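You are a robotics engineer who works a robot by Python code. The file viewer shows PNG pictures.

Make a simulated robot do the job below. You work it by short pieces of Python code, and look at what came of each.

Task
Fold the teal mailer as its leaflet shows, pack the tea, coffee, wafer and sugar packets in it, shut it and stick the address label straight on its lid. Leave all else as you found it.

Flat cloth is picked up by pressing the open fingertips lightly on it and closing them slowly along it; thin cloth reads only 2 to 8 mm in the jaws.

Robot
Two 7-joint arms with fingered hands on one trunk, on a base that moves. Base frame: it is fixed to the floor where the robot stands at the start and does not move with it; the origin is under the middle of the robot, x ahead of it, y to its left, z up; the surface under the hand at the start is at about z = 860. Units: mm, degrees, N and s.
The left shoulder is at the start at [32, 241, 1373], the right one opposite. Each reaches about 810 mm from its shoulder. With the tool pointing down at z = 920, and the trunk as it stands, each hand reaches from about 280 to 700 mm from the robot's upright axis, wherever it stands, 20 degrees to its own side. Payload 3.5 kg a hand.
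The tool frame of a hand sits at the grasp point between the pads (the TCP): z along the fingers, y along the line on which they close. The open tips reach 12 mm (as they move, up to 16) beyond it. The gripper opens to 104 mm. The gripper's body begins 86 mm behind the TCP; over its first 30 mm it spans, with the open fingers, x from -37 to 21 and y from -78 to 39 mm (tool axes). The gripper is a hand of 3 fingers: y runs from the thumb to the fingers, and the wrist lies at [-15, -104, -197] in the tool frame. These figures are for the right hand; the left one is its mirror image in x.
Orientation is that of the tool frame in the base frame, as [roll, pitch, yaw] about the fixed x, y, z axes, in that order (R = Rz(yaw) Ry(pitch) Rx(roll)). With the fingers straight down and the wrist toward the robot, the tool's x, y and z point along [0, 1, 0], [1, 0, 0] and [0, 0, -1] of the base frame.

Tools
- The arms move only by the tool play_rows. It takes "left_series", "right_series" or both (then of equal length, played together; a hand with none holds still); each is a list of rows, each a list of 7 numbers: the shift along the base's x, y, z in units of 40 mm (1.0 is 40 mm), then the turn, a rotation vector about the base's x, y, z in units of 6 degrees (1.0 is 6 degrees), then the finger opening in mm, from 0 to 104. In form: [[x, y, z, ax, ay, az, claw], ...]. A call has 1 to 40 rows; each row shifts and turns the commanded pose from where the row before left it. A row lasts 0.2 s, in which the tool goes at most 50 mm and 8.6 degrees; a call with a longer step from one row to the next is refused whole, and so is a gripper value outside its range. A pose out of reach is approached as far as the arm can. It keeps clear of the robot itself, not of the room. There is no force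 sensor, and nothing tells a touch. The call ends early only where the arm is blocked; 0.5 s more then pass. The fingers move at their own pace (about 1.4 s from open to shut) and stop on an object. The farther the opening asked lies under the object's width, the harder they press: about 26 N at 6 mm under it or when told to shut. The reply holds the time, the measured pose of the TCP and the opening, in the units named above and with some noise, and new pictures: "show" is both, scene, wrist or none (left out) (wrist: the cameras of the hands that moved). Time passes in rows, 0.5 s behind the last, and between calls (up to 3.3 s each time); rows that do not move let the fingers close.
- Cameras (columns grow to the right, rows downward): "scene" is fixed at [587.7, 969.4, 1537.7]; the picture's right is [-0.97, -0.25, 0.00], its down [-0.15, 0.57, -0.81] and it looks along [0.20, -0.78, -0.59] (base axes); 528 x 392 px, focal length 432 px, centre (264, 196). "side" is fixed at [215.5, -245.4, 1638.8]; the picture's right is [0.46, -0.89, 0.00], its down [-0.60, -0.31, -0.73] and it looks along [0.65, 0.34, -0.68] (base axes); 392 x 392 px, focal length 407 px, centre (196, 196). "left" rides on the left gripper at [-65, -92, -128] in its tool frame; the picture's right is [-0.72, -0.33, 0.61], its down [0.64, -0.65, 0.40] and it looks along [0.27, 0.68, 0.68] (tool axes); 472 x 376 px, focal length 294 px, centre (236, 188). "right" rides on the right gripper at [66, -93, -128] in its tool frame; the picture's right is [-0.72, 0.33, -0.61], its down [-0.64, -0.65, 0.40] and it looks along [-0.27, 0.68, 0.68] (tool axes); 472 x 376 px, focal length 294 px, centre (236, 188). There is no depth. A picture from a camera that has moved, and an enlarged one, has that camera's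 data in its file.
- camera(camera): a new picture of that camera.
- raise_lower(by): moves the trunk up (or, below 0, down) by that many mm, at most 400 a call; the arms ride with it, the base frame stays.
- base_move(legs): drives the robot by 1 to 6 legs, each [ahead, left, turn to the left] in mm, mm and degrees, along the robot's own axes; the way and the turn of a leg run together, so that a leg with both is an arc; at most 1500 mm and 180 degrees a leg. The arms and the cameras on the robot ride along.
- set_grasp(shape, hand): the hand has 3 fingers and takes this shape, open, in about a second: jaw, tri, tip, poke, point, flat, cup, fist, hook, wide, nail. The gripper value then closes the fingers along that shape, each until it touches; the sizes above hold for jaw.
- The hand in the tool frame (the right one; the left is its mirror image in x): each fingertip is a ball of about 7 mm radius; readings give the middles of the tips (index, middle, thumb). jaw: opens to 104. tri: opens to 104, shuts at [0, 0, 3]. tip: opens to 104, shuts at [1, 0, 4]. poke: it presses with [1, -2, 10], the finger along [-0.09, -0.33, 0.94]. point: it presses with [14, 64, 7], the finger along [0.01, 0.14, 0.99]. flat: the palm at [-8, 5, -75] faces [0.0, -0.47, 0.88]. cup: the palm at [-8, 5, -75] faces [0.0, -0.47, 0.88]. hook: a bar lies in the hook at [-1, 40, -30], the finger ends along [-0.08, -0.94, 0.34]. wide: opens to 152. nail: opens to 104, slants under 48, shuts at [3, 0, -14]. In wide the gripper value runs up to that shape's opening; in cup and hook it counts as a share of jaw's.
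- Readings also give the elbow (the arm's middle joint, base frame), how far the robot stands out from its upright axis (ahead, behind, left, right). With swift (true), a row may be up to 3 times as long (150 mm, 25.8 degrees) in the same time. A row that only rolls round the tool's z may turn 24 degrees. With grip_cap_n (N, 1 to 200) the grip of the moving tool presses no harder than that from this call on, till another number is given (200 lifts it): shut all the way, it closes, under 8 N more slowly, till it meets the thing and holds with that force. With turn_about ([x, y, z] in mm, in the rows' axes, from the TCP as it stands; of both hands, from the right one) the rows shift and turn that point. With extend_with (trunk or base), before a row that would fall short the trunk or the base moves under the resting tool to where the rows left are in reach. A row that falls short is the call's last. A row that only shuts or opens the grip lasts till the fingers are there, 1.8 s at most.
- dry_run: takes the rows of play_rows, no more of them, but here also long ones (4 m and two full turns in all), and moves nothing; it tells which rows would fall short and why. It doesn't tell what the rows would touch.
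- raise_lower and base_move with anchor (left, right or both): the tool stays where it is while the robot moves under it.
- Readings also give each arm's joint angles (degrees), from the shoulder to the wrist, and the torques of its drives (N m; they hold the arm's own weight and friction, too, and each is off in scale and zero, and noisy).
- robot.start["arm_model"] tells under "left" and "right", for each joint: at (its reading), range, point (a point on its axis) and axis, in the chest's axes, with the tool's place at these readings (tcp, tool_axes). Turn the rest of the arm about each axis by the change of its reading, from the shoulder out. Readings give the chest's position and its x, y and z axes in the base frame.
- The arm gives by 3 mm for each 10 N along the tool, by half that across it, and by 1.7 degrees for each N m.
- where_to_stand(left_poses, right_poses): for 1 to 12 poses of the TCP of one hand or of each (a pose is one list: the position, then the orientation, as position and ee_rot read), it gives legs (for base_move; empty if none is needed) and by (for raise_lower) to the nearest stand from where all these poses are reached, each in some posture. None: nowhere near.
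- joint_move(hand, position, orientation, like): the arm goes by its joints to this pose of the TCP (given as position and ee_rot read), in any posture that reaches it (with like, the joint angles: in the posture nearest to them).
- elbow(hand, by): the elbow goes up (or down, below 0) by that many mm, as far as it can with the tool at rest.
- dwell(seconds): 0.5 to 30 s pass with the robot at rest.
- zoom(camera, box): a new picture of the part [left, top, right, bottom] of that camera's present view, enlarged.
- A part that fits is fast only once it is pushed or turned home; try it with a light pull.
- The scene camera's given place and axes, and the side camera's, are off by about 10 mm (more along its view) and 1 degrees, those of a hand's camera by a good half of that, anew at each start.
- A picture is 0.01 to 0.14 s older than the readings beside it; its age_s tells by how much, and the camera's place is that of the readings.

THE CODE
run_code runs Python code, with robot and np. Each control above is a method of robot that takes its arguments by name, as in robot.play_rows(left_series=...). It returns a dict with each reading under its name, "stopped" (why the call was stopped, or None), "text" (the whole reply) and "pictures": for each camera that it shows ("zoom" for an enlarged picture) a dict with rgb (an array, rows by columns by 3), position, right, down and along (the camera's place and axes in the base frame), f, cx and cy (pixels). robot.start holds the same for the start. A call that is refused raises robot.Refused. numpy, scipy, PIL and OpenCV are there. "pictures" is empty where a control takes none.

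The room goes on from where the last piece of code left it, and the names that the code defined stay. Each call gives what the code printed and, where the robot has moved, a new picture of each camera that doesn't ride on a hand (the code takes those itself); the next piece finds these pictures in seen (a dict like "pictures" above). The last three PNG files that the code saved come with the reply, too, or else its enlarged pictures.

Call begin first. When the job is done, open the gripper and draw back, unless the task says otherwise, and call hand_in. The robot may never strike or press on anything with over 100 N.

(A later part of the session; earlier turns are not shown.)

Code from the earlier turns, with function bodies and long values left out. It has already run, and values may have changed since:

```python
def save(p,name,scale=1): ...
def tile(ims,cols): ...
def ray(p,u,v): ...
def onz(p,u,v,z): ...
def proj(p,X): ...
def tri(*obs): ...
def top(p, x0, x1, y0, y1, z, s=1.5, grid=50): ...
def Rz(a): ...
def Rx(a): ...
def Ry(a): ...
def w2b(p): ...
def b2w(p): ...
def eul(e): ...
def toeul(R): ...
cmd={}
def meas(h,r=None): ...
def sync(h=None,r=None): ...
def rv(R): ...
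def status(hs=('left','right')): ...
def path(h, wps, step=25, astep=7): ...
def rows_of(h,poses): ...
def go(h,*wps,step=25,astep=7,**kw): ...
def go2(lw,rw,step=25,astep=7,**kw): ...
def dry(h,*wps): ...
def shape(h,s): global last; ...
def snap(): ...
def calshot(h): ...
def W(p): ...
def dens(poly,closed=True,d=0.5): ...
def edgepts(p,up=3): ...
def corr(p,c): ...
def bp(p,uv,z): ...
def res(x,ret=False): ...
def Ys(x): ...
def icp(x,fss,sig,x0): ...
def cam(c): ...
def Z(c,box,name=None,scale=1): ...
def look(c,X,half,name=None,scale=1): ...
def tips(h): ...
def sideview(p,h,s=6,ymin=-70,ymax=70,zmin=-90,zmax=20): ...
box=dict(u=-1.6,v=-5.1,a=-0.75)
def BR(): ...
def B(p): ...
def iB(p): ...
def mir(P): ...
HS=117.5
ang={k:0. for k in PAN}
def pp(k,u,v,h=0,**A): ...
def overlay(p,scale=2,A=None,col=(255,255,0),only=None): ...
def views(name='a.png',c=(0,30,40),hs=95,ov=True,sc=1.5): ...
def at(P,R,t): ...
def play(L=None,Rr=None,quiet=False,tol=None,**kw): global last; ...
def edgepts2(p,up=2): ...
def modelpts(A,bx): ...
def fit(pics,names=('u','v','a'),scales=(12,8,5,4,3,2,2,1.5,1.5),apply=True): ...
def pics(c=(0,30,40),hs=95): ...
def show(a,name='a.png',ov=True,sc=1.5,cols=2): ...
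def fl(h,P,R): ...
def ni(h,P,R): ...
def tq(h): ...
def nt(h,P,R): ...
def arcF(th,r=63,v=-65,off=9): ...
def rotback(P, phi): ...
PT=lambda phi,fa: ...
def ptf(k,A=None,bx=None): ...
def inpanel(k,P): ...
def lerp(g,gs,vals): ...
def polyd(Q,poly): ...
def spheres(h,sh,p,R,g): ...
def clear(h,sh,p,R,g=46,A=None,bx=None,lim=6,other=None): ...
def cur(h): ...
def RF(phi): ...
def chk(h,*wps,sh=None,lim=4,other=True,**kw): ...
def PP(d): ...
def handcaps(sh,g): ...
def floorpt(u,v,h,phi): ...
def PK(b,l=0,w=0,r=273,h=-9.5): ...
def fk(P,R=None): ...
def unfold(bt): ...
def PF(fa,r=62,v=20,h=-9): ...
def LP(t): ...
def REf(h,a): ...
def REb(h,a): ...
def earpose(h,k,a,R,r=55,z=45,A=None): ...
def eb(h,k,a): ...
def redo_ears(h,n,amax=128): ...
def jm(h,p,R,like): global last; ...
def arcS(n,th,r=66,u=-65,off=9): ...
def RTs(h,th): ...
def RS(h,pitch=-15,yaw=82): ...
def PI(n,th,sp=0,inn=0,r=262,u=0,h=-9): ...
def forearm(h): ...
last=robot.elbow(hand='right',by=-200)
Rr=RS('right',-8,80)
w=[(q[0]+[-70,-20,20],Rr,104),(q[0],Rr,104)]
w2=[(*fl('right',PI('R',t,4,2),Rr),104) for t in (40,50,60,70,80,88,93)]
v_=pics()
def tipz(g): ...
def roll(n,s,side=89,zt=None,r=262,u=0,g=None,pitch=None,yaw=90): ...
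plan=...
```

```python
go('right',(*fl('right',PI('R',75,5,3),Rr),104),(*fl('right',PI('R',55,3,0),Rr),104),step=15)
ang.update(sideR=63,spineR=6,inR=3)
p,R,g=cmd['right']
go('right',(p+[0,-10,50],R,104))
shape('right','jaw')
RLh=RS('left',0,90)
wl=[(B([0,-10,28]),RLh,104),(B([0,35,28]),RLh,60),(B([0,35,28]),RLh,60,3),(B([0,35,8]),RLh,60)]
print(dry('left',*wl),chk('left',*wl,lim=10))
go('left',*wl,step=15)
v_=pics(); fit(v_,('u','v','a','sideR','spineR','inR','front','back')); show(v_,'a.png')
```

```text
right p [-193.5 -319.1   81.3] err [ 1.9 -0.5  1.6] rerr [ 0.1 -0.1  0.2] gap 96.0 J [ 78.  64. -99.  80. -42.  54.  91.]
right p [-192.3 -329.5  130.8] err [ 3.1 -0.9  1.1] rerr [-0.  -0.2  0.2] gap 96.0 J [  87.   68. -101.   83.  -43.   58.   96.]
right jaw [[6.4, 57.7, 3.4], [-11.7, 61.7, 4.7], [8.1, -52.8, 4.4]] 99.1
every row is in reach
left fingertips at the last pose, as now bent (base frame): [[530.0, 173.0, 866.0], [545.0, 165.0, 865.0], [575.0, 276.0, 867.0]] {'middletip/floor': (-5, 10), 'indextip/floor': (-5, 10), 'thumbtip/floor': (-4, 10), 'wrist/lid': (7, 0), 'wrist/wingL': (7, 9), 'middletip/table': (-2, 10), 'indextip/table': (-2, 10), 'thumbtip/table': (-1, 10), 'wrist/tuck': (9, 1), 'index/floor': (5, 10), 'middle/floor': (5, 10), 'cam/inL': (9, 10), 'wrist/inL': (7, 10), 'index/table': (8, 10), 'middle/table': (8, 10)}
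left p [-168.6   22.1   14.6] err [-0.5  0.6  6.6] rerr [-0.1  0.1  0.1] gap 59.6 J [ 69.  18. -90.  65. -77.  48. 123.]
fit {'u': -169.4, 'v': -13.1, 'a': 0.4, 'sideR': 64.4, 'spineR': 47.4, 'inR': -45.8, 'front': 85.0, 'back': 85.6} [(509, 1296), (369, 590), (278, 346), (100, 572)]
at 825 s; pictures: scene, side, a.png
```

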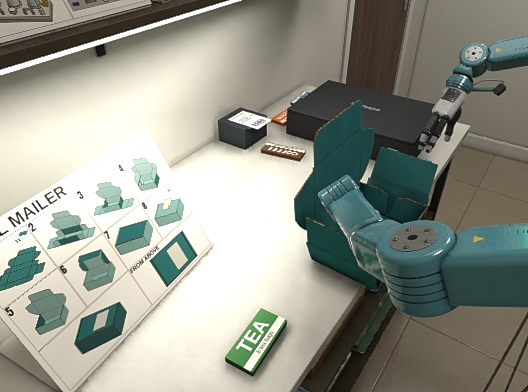

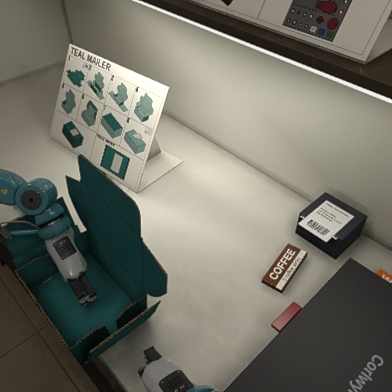

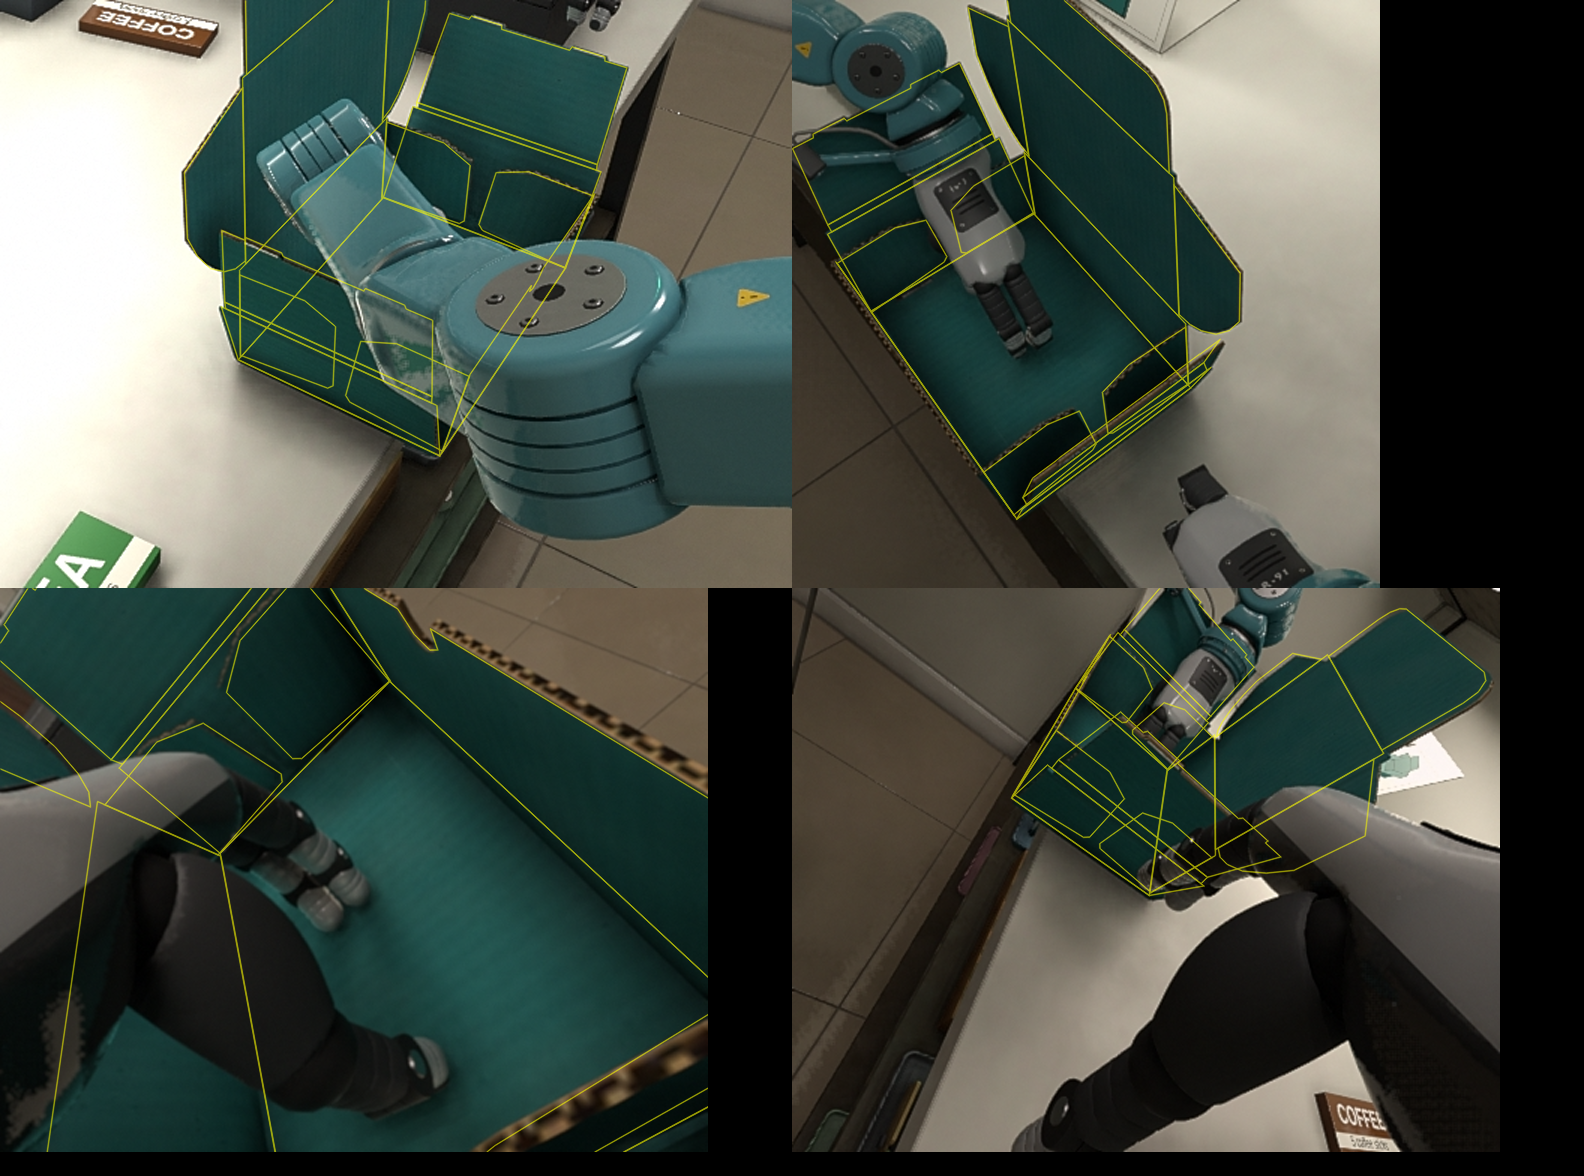

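```python
ang.update(sideR=66,spineR=3,inR=1)
q0=roll('R',2,58,g=80,pitch=-35); q1=roll('R',6,68,g=80,pitch=-35)
WP=[roll('R',s,side,**kw) for s,side,kw in plan]
app=[(q0[0]+[0,-25,10],q0[1],80),q0]
print(chk('right',*app,lim=15))
print(dry('right',*app,q1,*WP))
for q in (app[0],q0): print(q[0], q[0]+q[1]@[-15,-104,-197])
```

```text
{}
every row is in reach
right fingertips at the last pose, as now bent (base frame): [[515.0, 139.0, 887.0], [532.0, 136.0, 886.0], [478.0, 28.0, 888.0]]
[-167.7 -279.2  108.2] [-151.3 -477.3  209.9]
[-167.7 -254.2   98.2] [-151.3 -452.3  199.9]
at 825 s; pictures: scene, side
```

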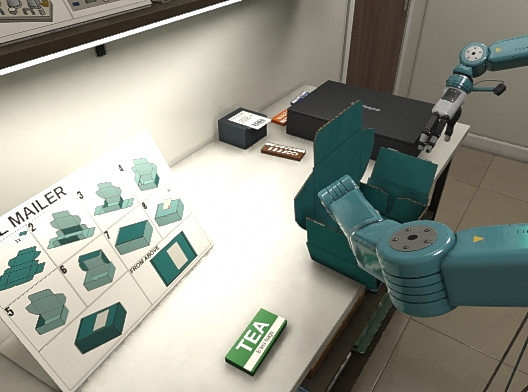

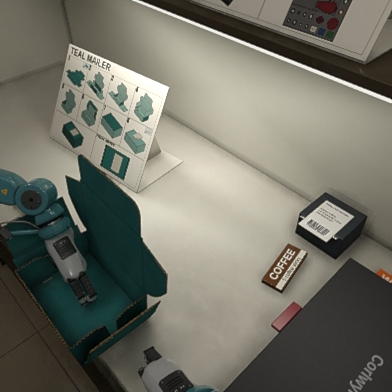

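```python
go('right',*app)
go('right',q1,*WP[:3],step=10)
ang.update(sideR=85,spineR=25,inR=25)
v_=pics(); fit(v_,('u','v','a','sideR','spineR','inR','front','back')); show(v_,'a.png'); print(iB(tips('right')[0]),iB(tips('right')[1]),iB(tips('right')[2]),last['right_fingertips'])
```

```text
right p [-167.2 -254.8   98.1] err [ 0.5 -0.6 -0.1] rerr [-0.1 -0.1  0.2] gap 80.5 J [ 68.  48. -90.  51. -16.  78.  66.]
right p [-167.2 -143.7  111.5] err [ 1.3 -3.  -1.3] rerr [-0.   0.1 -0. ] gap 80.6 J [ 71.  46. -91.  71. -21.  57.  76.]
fit {'u': -169.4, 'v': -13.4, 'a': 0.3, 'sideR': 90.9, 'spineR': 12.6, 'inR': 29.7, 'front': 84.3, 'back': 85.5} [(407, 1139), (307, 931), (270, 426), (184, 708)]
[ -4.6 -89.1 134.2] [ 12.6 -88.5 133. ] [   1.4 -168.6   82.9] [[6.0, 46.9, 3.4], [-11.2, 46.8, 4.7], [0.0, -47.7, 3.1]]
at 830 s; pictures: scene, side, a.png
```

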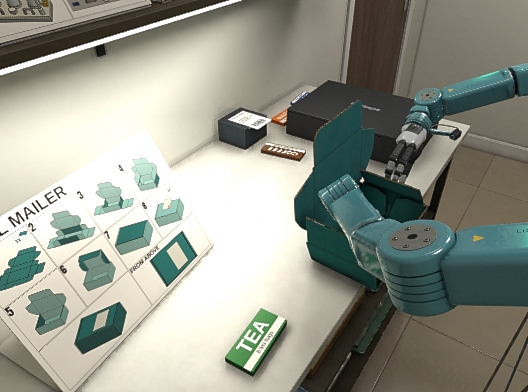

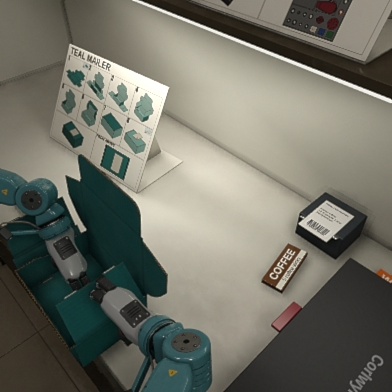

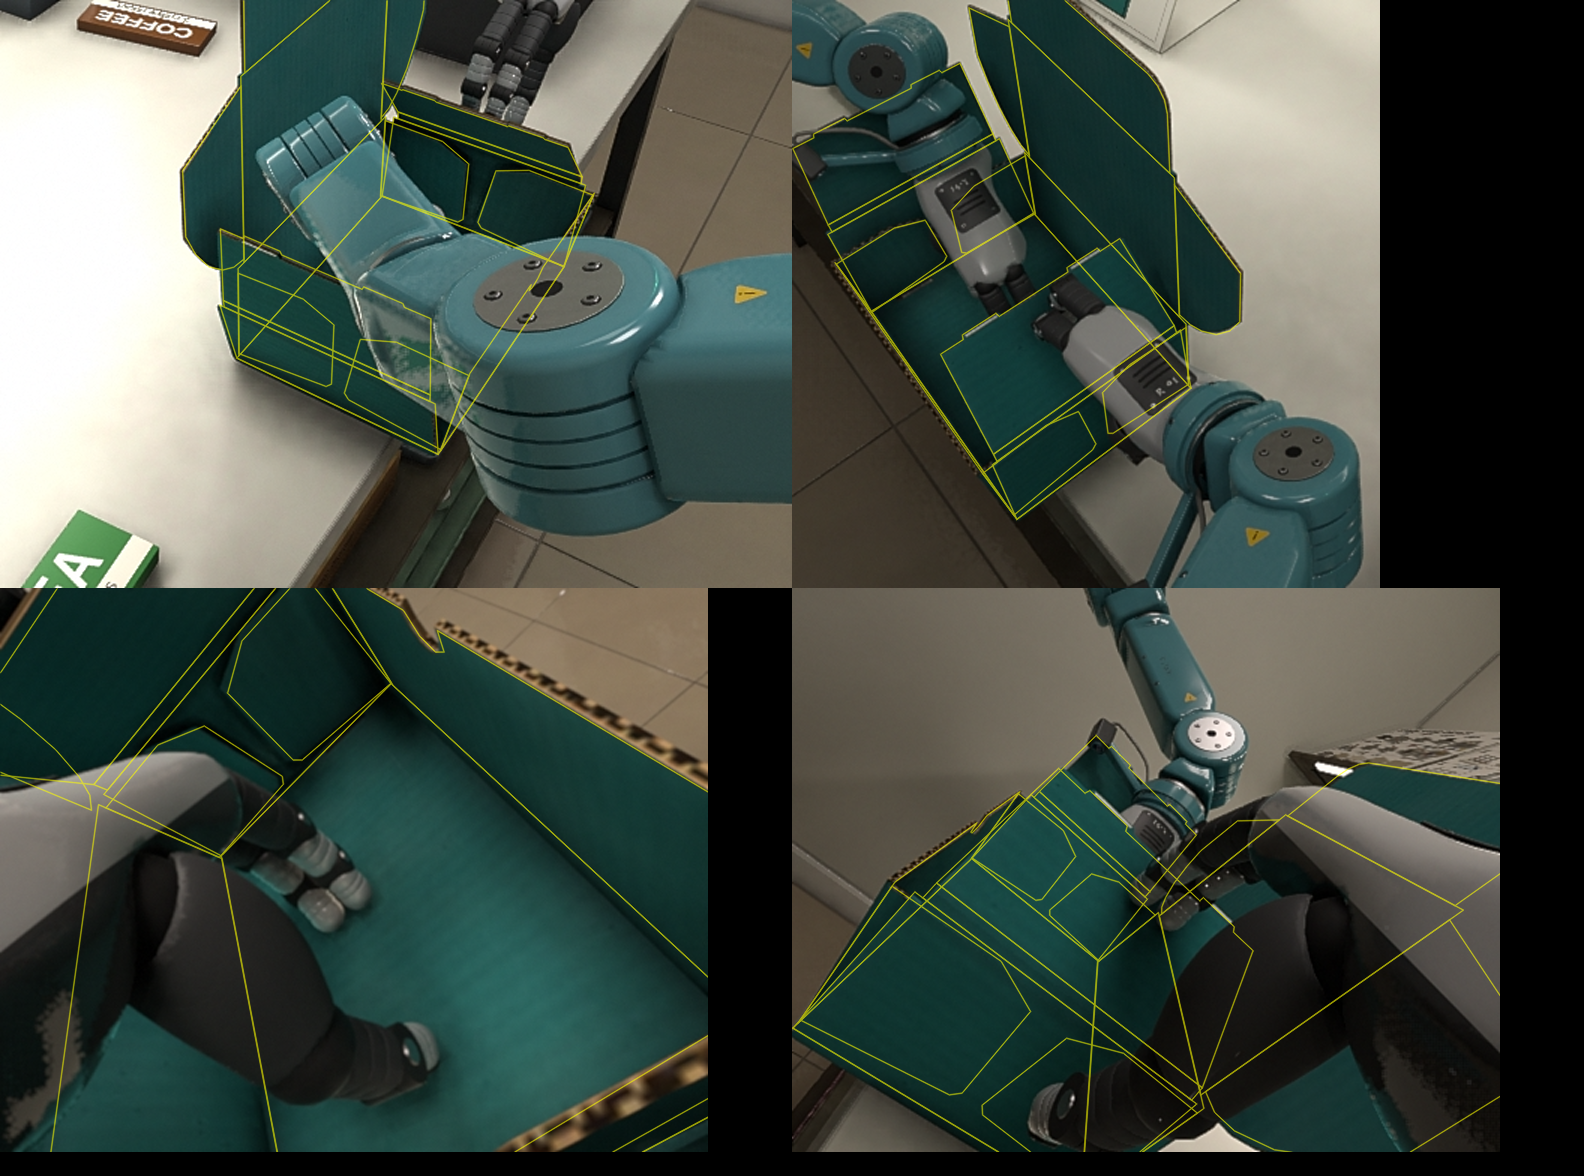

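```python
WP=[roll('R',s,side,**kw) for s,side,kw in plan]
go('right',*WP[3:7],step=8,astep=4)
ang.update(sideR=89,spineR=60,inR=60)
v_=pics(); fit(v_,('u','v','a','sideR','spineR','inR','front','back')); show(v_,'a.png'); print([iB(x) for x in tips('right')],last['right_fingertips'])
```

```text
right p [-167.3 -107.6   67.2] err [ 1.5 -0.1  2.6] rerr [ 0.2 -0.2  0.1] gap 55.0 J [  83.   37. -109.   77.  -35.   41.   94.]
fit {'u': -167.8, 'v': -13.7, 'a': 0.1, 'sideR': 89.5, 'spineR': 70.6, 'inR': 41.6, 'front': 84.1, 'back': 85.8} [(359, 1103), (246, 654), (305, 342), (95, 604)]
[array([ -5.9, -59.1,  71.5]), array([ 11.4, -58.4,  70.6]), array([  -0.7, -128.1,   56.9])] [[6.0, 34.9, 3.3], [-11.3, 35.3, 4.3], [1.2, -35.6, 2.7]]
at 832 s; pictures: scene, side, a.png
```

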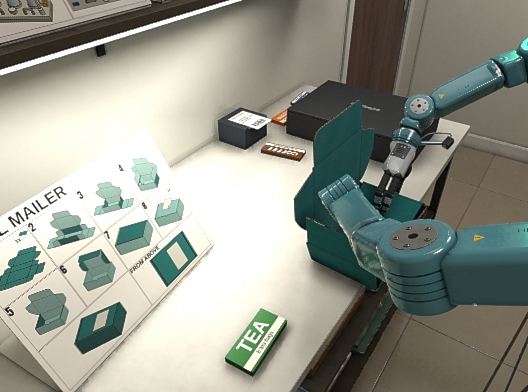

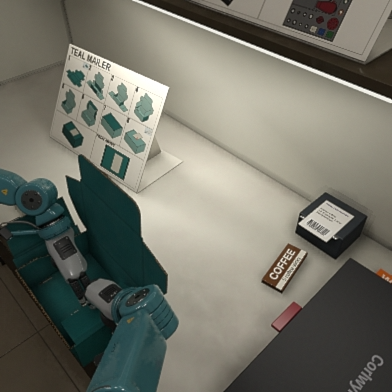

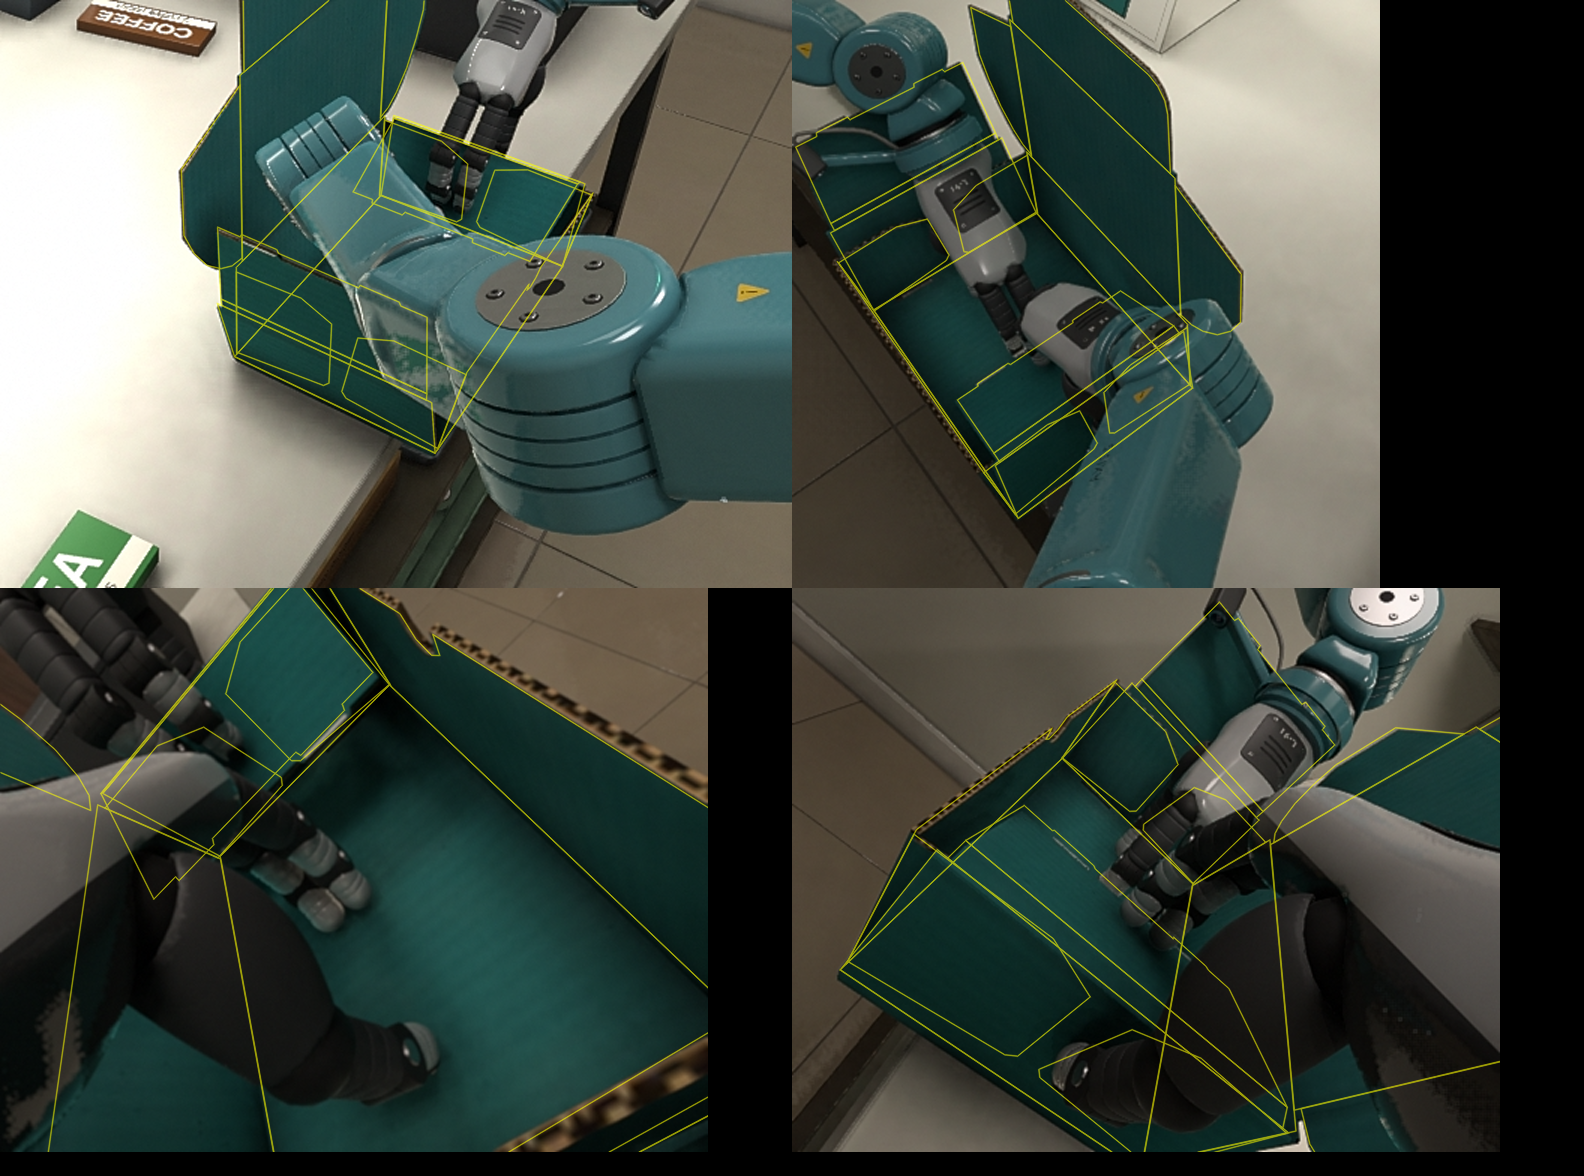

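```python
box.update(u=-168.6,v=-13.5,a=0.2)
WP=[roll('R',s,side,**kw) for s,side,kw in plan]
go('right',(*WP[7],3),(*WP[8],3),step=8,astep=4)
ang.update(sideR=89,spineR=78,inR=68)
v_=pics(); fit(v_,('sideR','spineR','inR','front','back')); show(v_,'a.png'); print([iB(x) for x in tips('right')],last['right_fingertips'])
```

```text
right p [-167.3 -115.8   45.4] err [ 1.  -1.6  2. ] rerr [ 0.3 -0.3  0.1] gap 35.4 J [  86.   34. -116.   76.  -40.   38.  101.]
fit {'sideR': 87.1, 'spineR': 88.1, 'inR': 49.5, 'front': 86.2, 'back': 85.8} [(409, 1194), (241, 648), (302, 369), (160, 557)]
[array([ -4.7, -77. ,  43.2]), array([ 11.6, -76.6,  44. ]), array([   1. , -124.6,   40.7])] [[5.7, 25.1, 4.2], [-10.7, 25.5, 3.5], [0.0, -22.6, 2.9]]
at 834 s; pictures: scene, side, a.png
```

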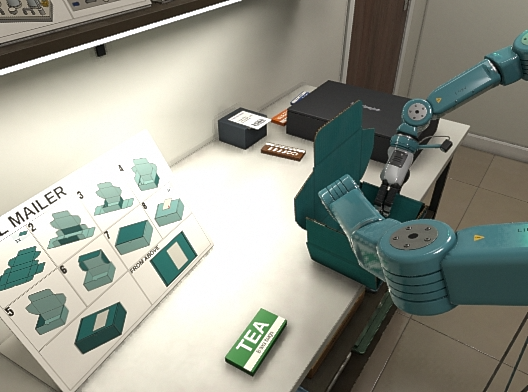

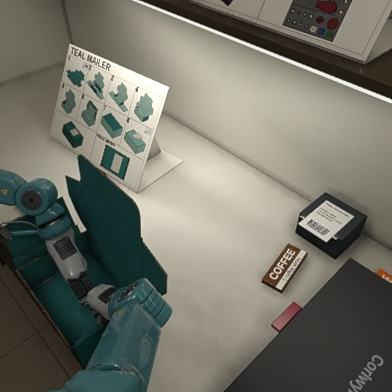

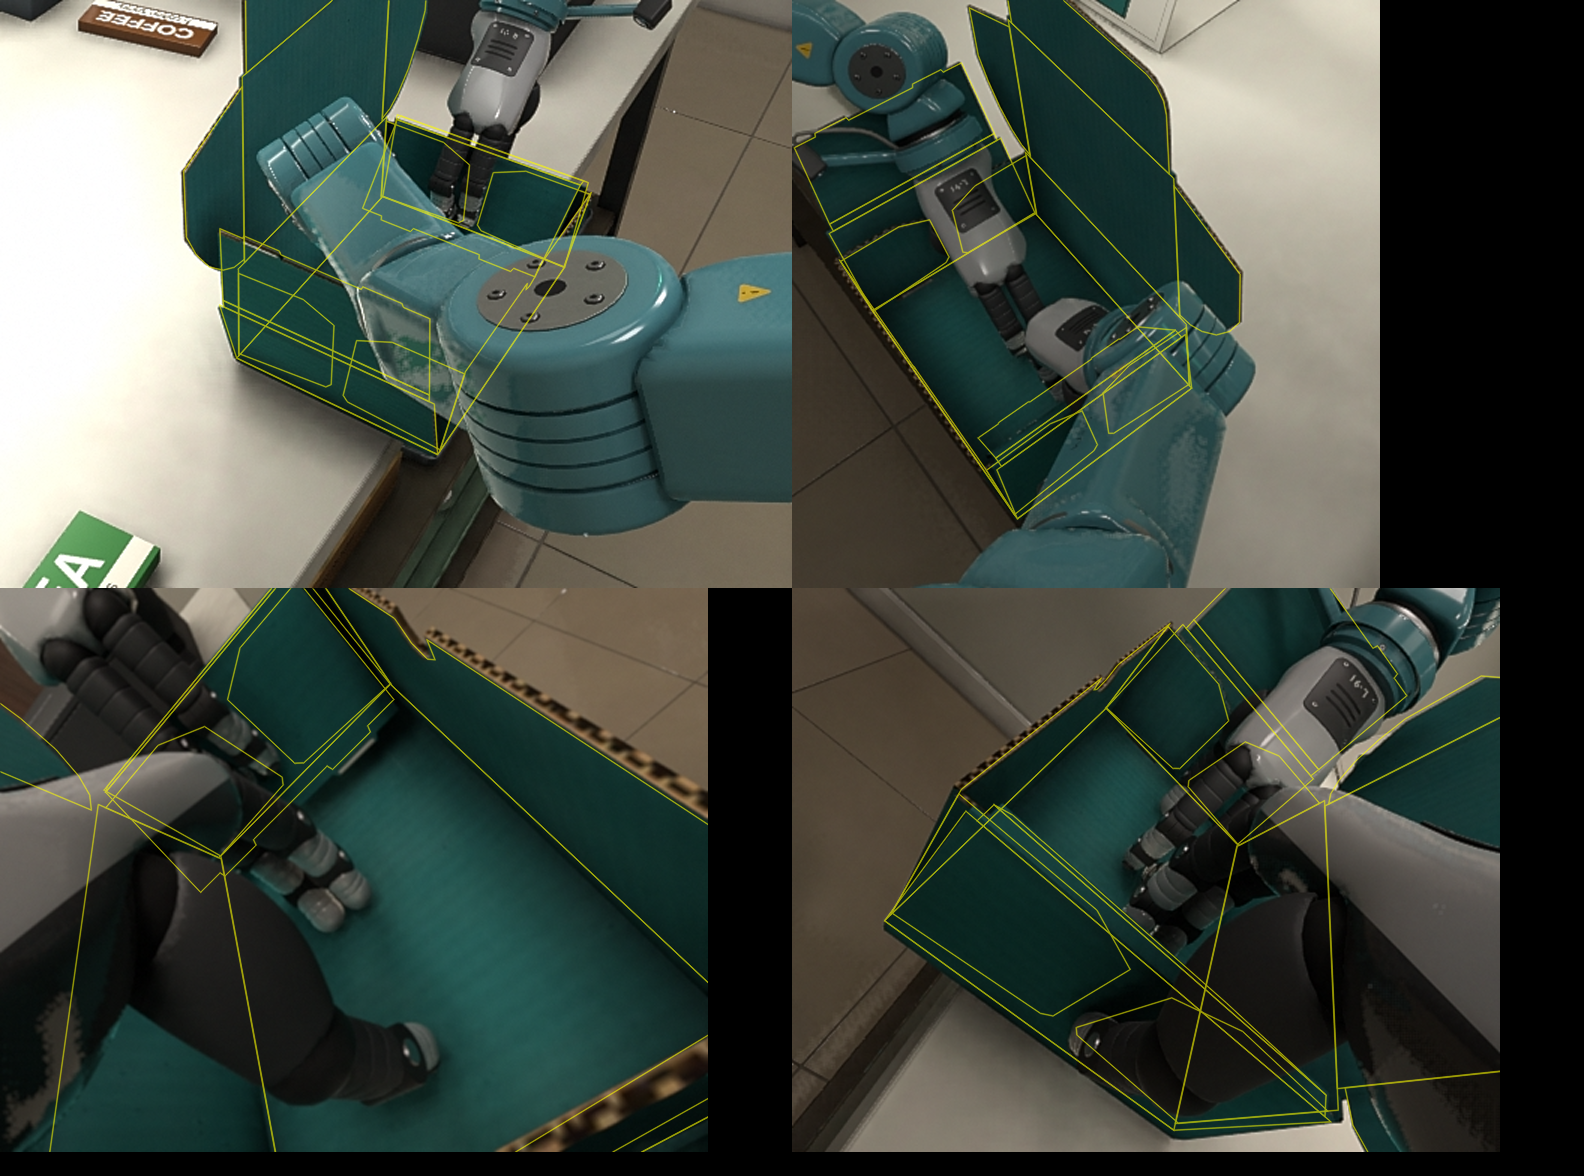

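```python
go('right',(*WP[9],4),step=8,astep=4)
ang.update(sideR=89,spineR=88,inR=72)
v_=pics(); 
X=B([-40,-105,8])
zl=look('left',X,60); zs=look('scene',B([0,-100,30]),40)
show([v_[2],zl,zs,v_[3]],'a.png',ov=False); print([iB(x) for x in tips('right')],last['right_fingertips'])
```

```text
right p [-166.3 -125.1   39.6] err [ 1.9 -4.9  4.1] rerr [-0.1 -0.2 -0. ] gap 23.4 J [  88.   33. -118.   76.  -42.   37.  103.]
[array([ -4.5, -96.5,  38. ]), array([ 13.1, -95.5,  38.9]), array([   1.1, -126.7,   38.3])] [[6.4, 15.1, 2.0], [-11.2, 16.1, 1.2], [0.8, -15.1, 0.9]]
at 836 s; pictures: scene, side, a.png
```

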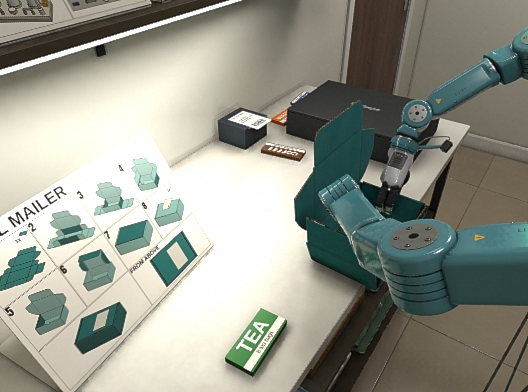

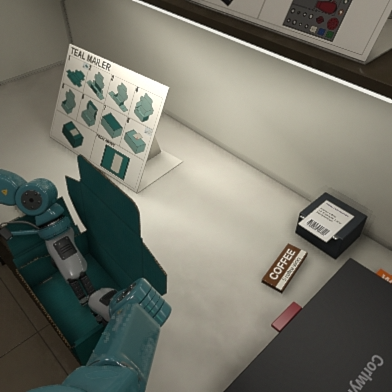

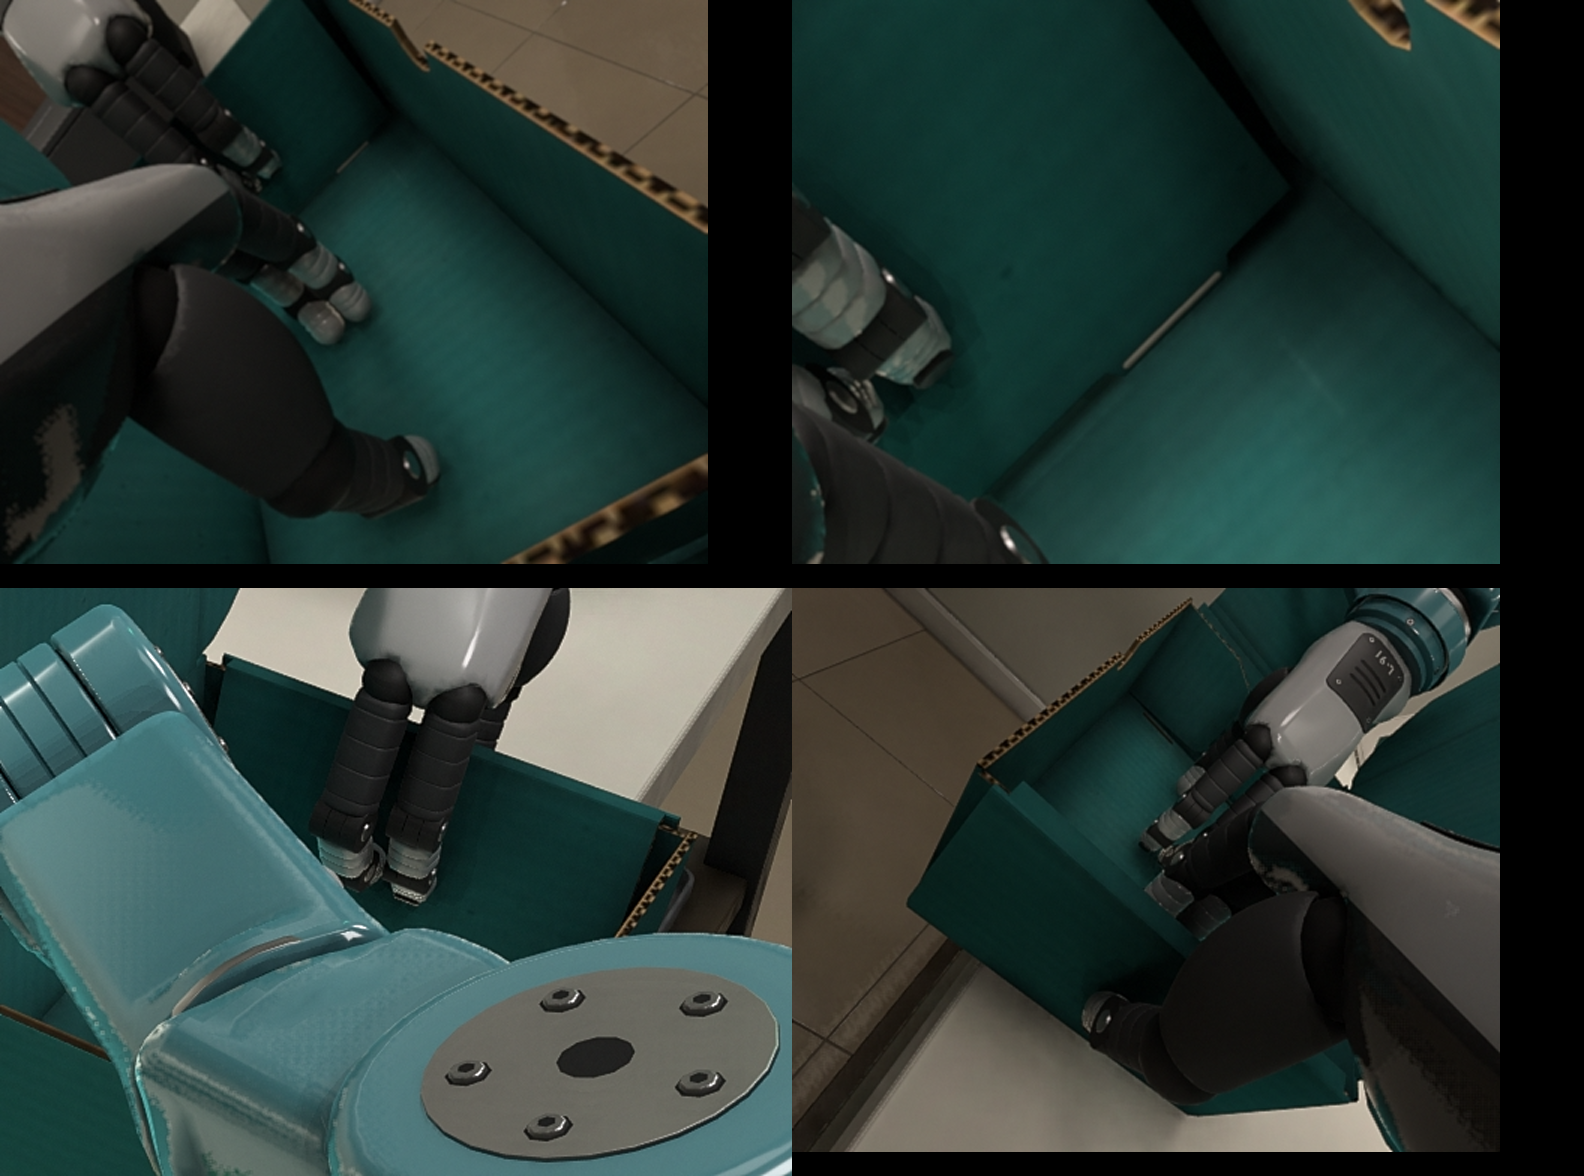

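```python
Rq=RS('right',0,90)
go('right',(B([0,-112,35]),Rq,18,3),(B([0,-114,33]),Rq,10,3),(B([0,-114,33]),Rq,10,2))
ang.update(sideR=90,spineR=90,inR=90)
v_=pics(); 
zl=look('left',X,60); zs=look('scene',B([0,-100,30]),40)
show([v_[2],zl,zs,v_[3]],'a.png',ov=False); print([iB(x) for x in tips('right')],last['right_fingertips'],tq('right'))
```

```text
right p [-166.8 -128.8   33.3] err [ 1.4 -1.3  0.3] rerr [ 0.2  0.1 -0. ] gap 13.5 J [  88.   32. -119.   76.  -42.   38.  104.]
[array([  -4.8, -104.1,   30.4]), array([  12.5, -103.4,   31.2]), array([  -0. , -124.1,   31.8])] [[6.2, 11.2, 2.9], [-11.1, 11.9, 2.1], [1.4, -8.8, 1.5]] [16.3 -1.2  3.8 -0.3  0.4 -0.3  0. ]
at 838 s; pictures: scene, side, a.png
```

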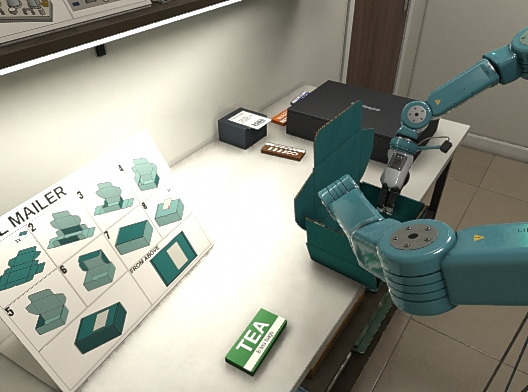

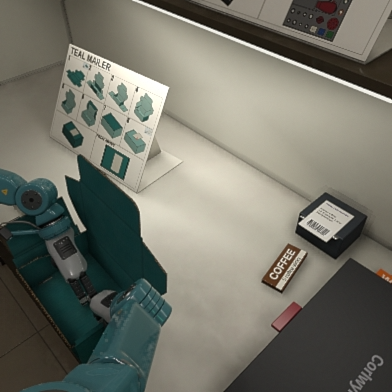

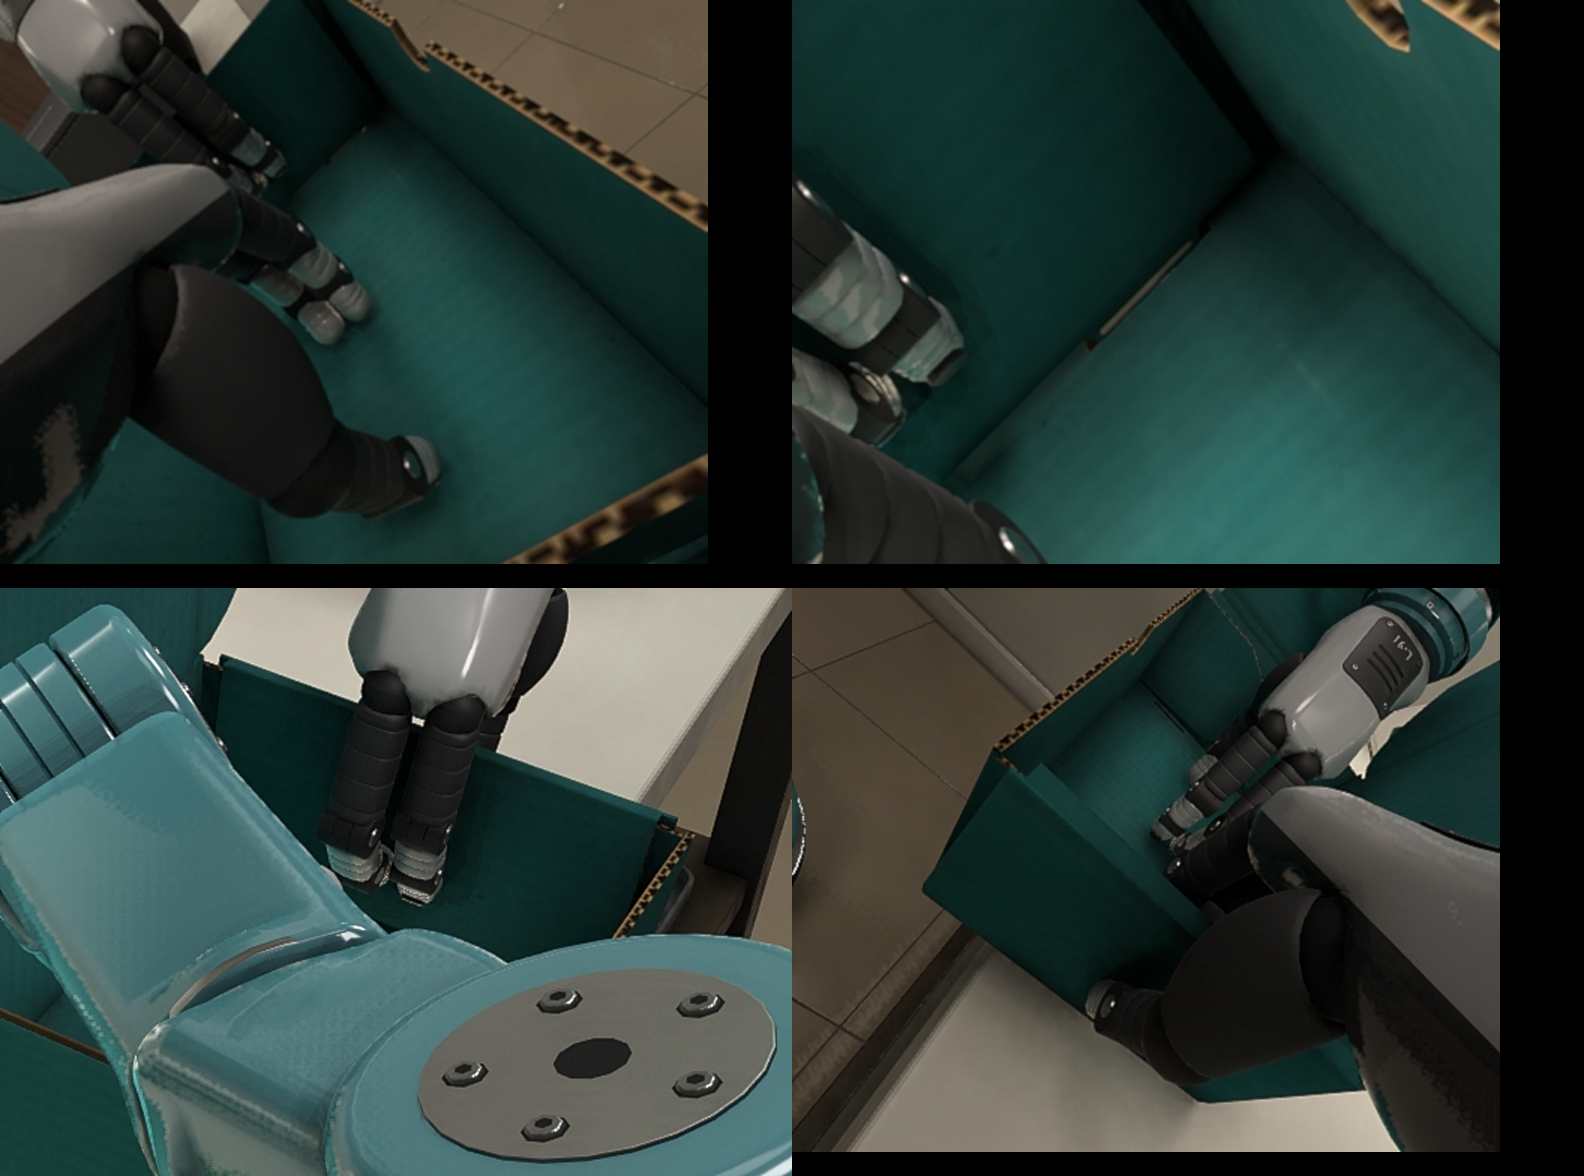

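```python
go('right',(B([0,-114.5,29]),Rq,7,3),(B([0,-114.5,29]),Rq,7,8))
z1=look('left',X,60)
go('right',(B([0,-114.5,31]),Rq,20,3),(B([0,-114.5,33]),Rq,45,4))
z2=look('left',X,60); zs=look('scene',B([0,-100,30]),40)
show([z1,z2,zs,cam('right')],'a.png',ov=False); print([iB(x) for x in tips('right')])
```

```text
right p [-167.7 -128.7   33.5] err [ 0.5 -0.7  4.5] rerr [ 0.4 -0.1 -0.1] gap 11.3 J [  88.   32. -119.   75.  -42.   38.  103.]
right p [-168.1 -129.1   34.3] err [ 0.1 -1.1  1.3] rerr [ 0.3  0.  -0.1] gap 44.7 J [  88.   32. -120.   76.  -43.   37.  104.]
[array([ -5.9, -86.6,  31. ]), array([ 11.6, -85.5,  30.8]), array([  -0.2, -145.8,   30.9])]
at 844 s; pictures: scene, side, a.png
```

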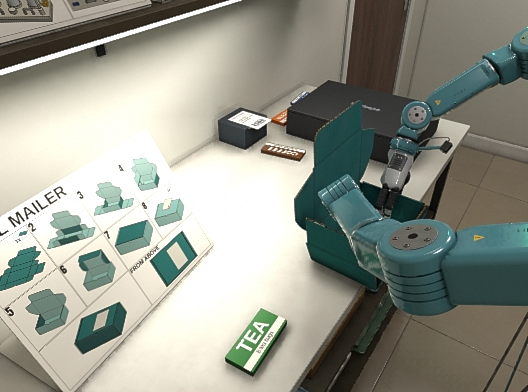

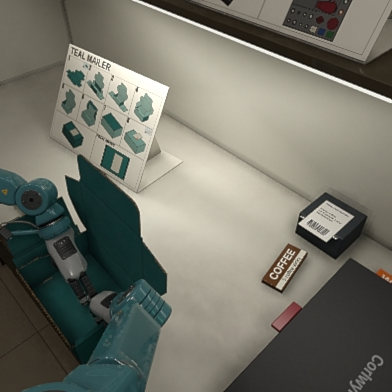

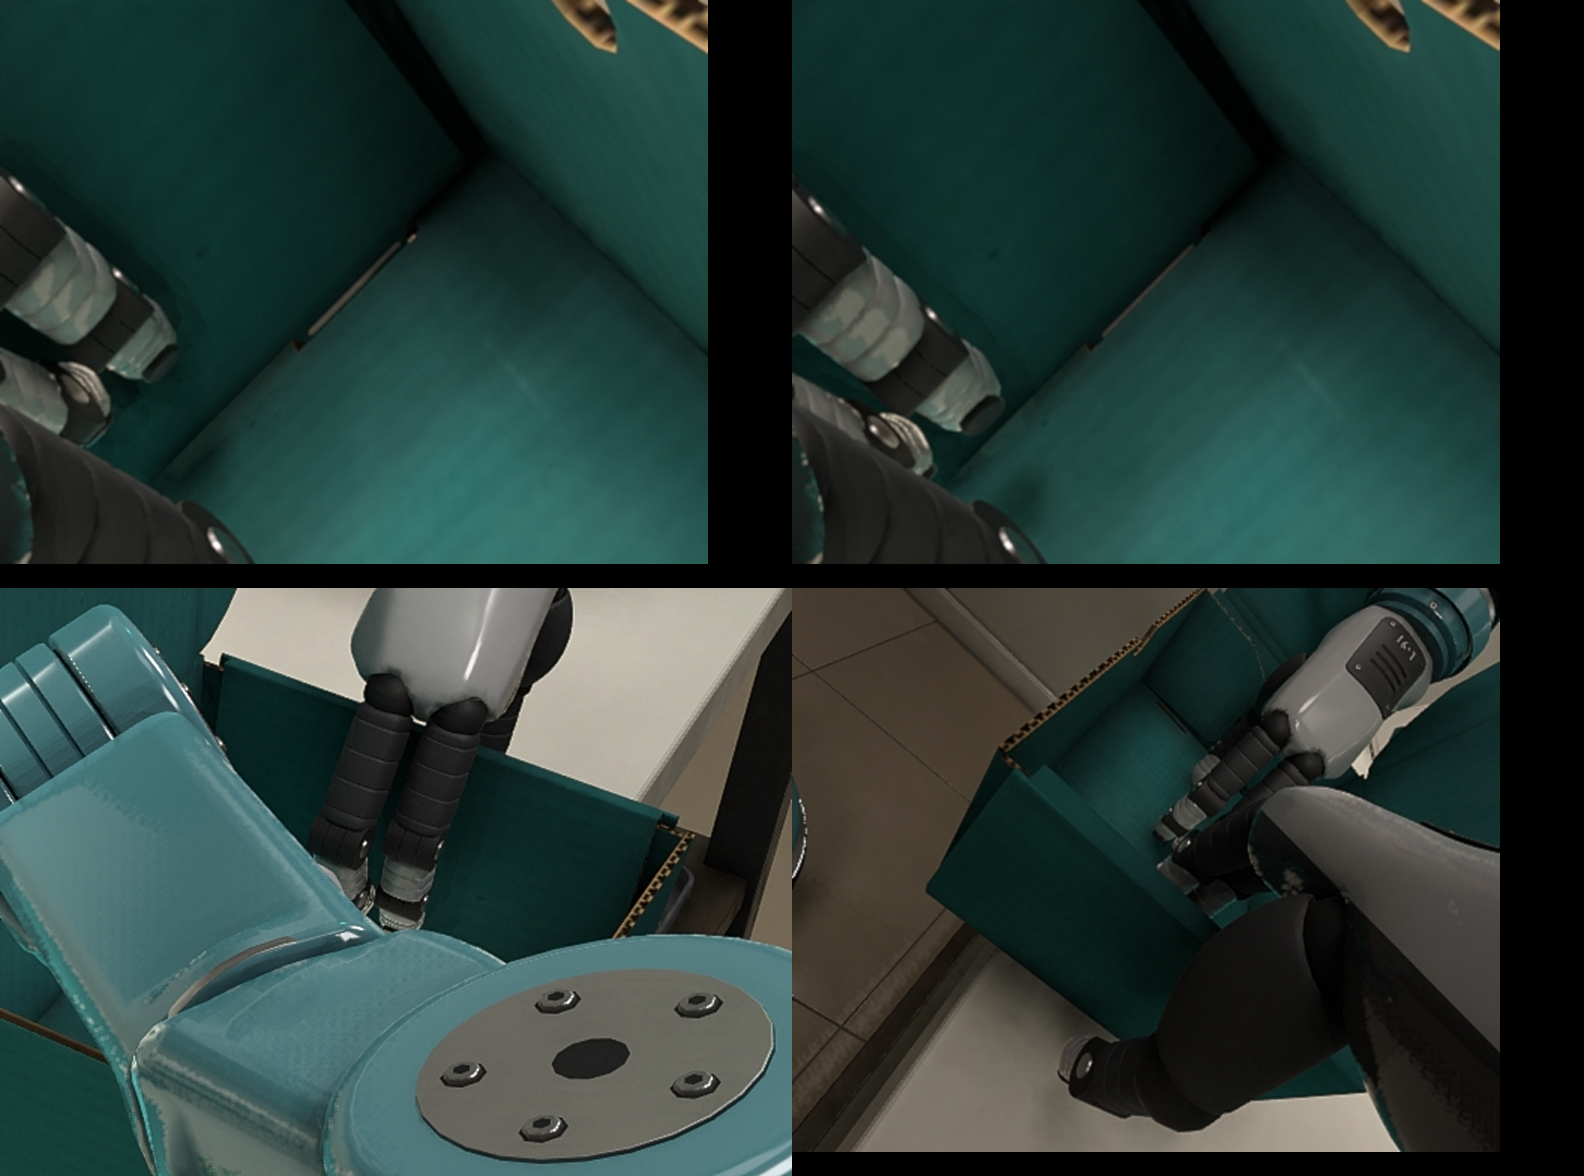

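```python
v_=pics(); fit(v_,('u','v','a','sideR','sideL','front','back')); 
ang.update(spineR=90,inR=90)
q0=roll('L',2,58,g=80,pitch=-35); q1=roll('L',6,68,g=80,pitch=-35)
wl=[(B([-8,25,40]),RLh,60),(B([-20,20,120]),RLh,70),(B([-25,40,200]),RS('left',-5,85),80),(B([-25,250,205]),RS('left',-20,85),80),(q0[0]+[0,30,30],q0[1],80),q0]
print(chk('left',*wl,lim=15)); WP=[roll('L',s,side,**kw) for s,side,kw in plan]
print(dry('left',*wl,q1,*WP))
for q in wl: print(q[0], q[0]+q[1]@[15,-104,-197])
show(v_,'a.png')
```

```text
fit {'u': -169.8, 'v': -12.8, 'a': 0.5, 'sideR': 91.0, 'sideL': 66.5, 'front': 87.3, 'back': 85.6} [(392, 1203), (252, 647), (254, 279), (11, 205)]
{'middletip/floor': (5, 0), 'indextip/floor': (5, 0), 'thumbtip/floor': (6, 0), 'wrist/wingL': (9, 0), 'middletip/table': (8, 0), 'indextip/table': (8, 0), 'thumbtip/table': (9, 0)}
every row is in reach
left fingertips at the last pose, as now bent (base frame): [[565.0, 268.0, 886.0], [581.0, 262.0, 886.0], [595.0, 331.0, 887.0]]
[-178.    12.1   40. ] [-163.3  116.2  237. ]
[-190.    7.  120.] [-175.3  111.1  317. ]
[-195.2   27.   200. ] [-191.8  148.6  387.2]
[-197.  237.  205.] [-197.9  402.8  354.5]
[-171.9  258.3  128.2] [-158.6  456.6  229.9]
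[-171.9  228.3   98.2] [-158.6  426.6  199.9]
at 844 s; pictures: scene, side, a.png
```

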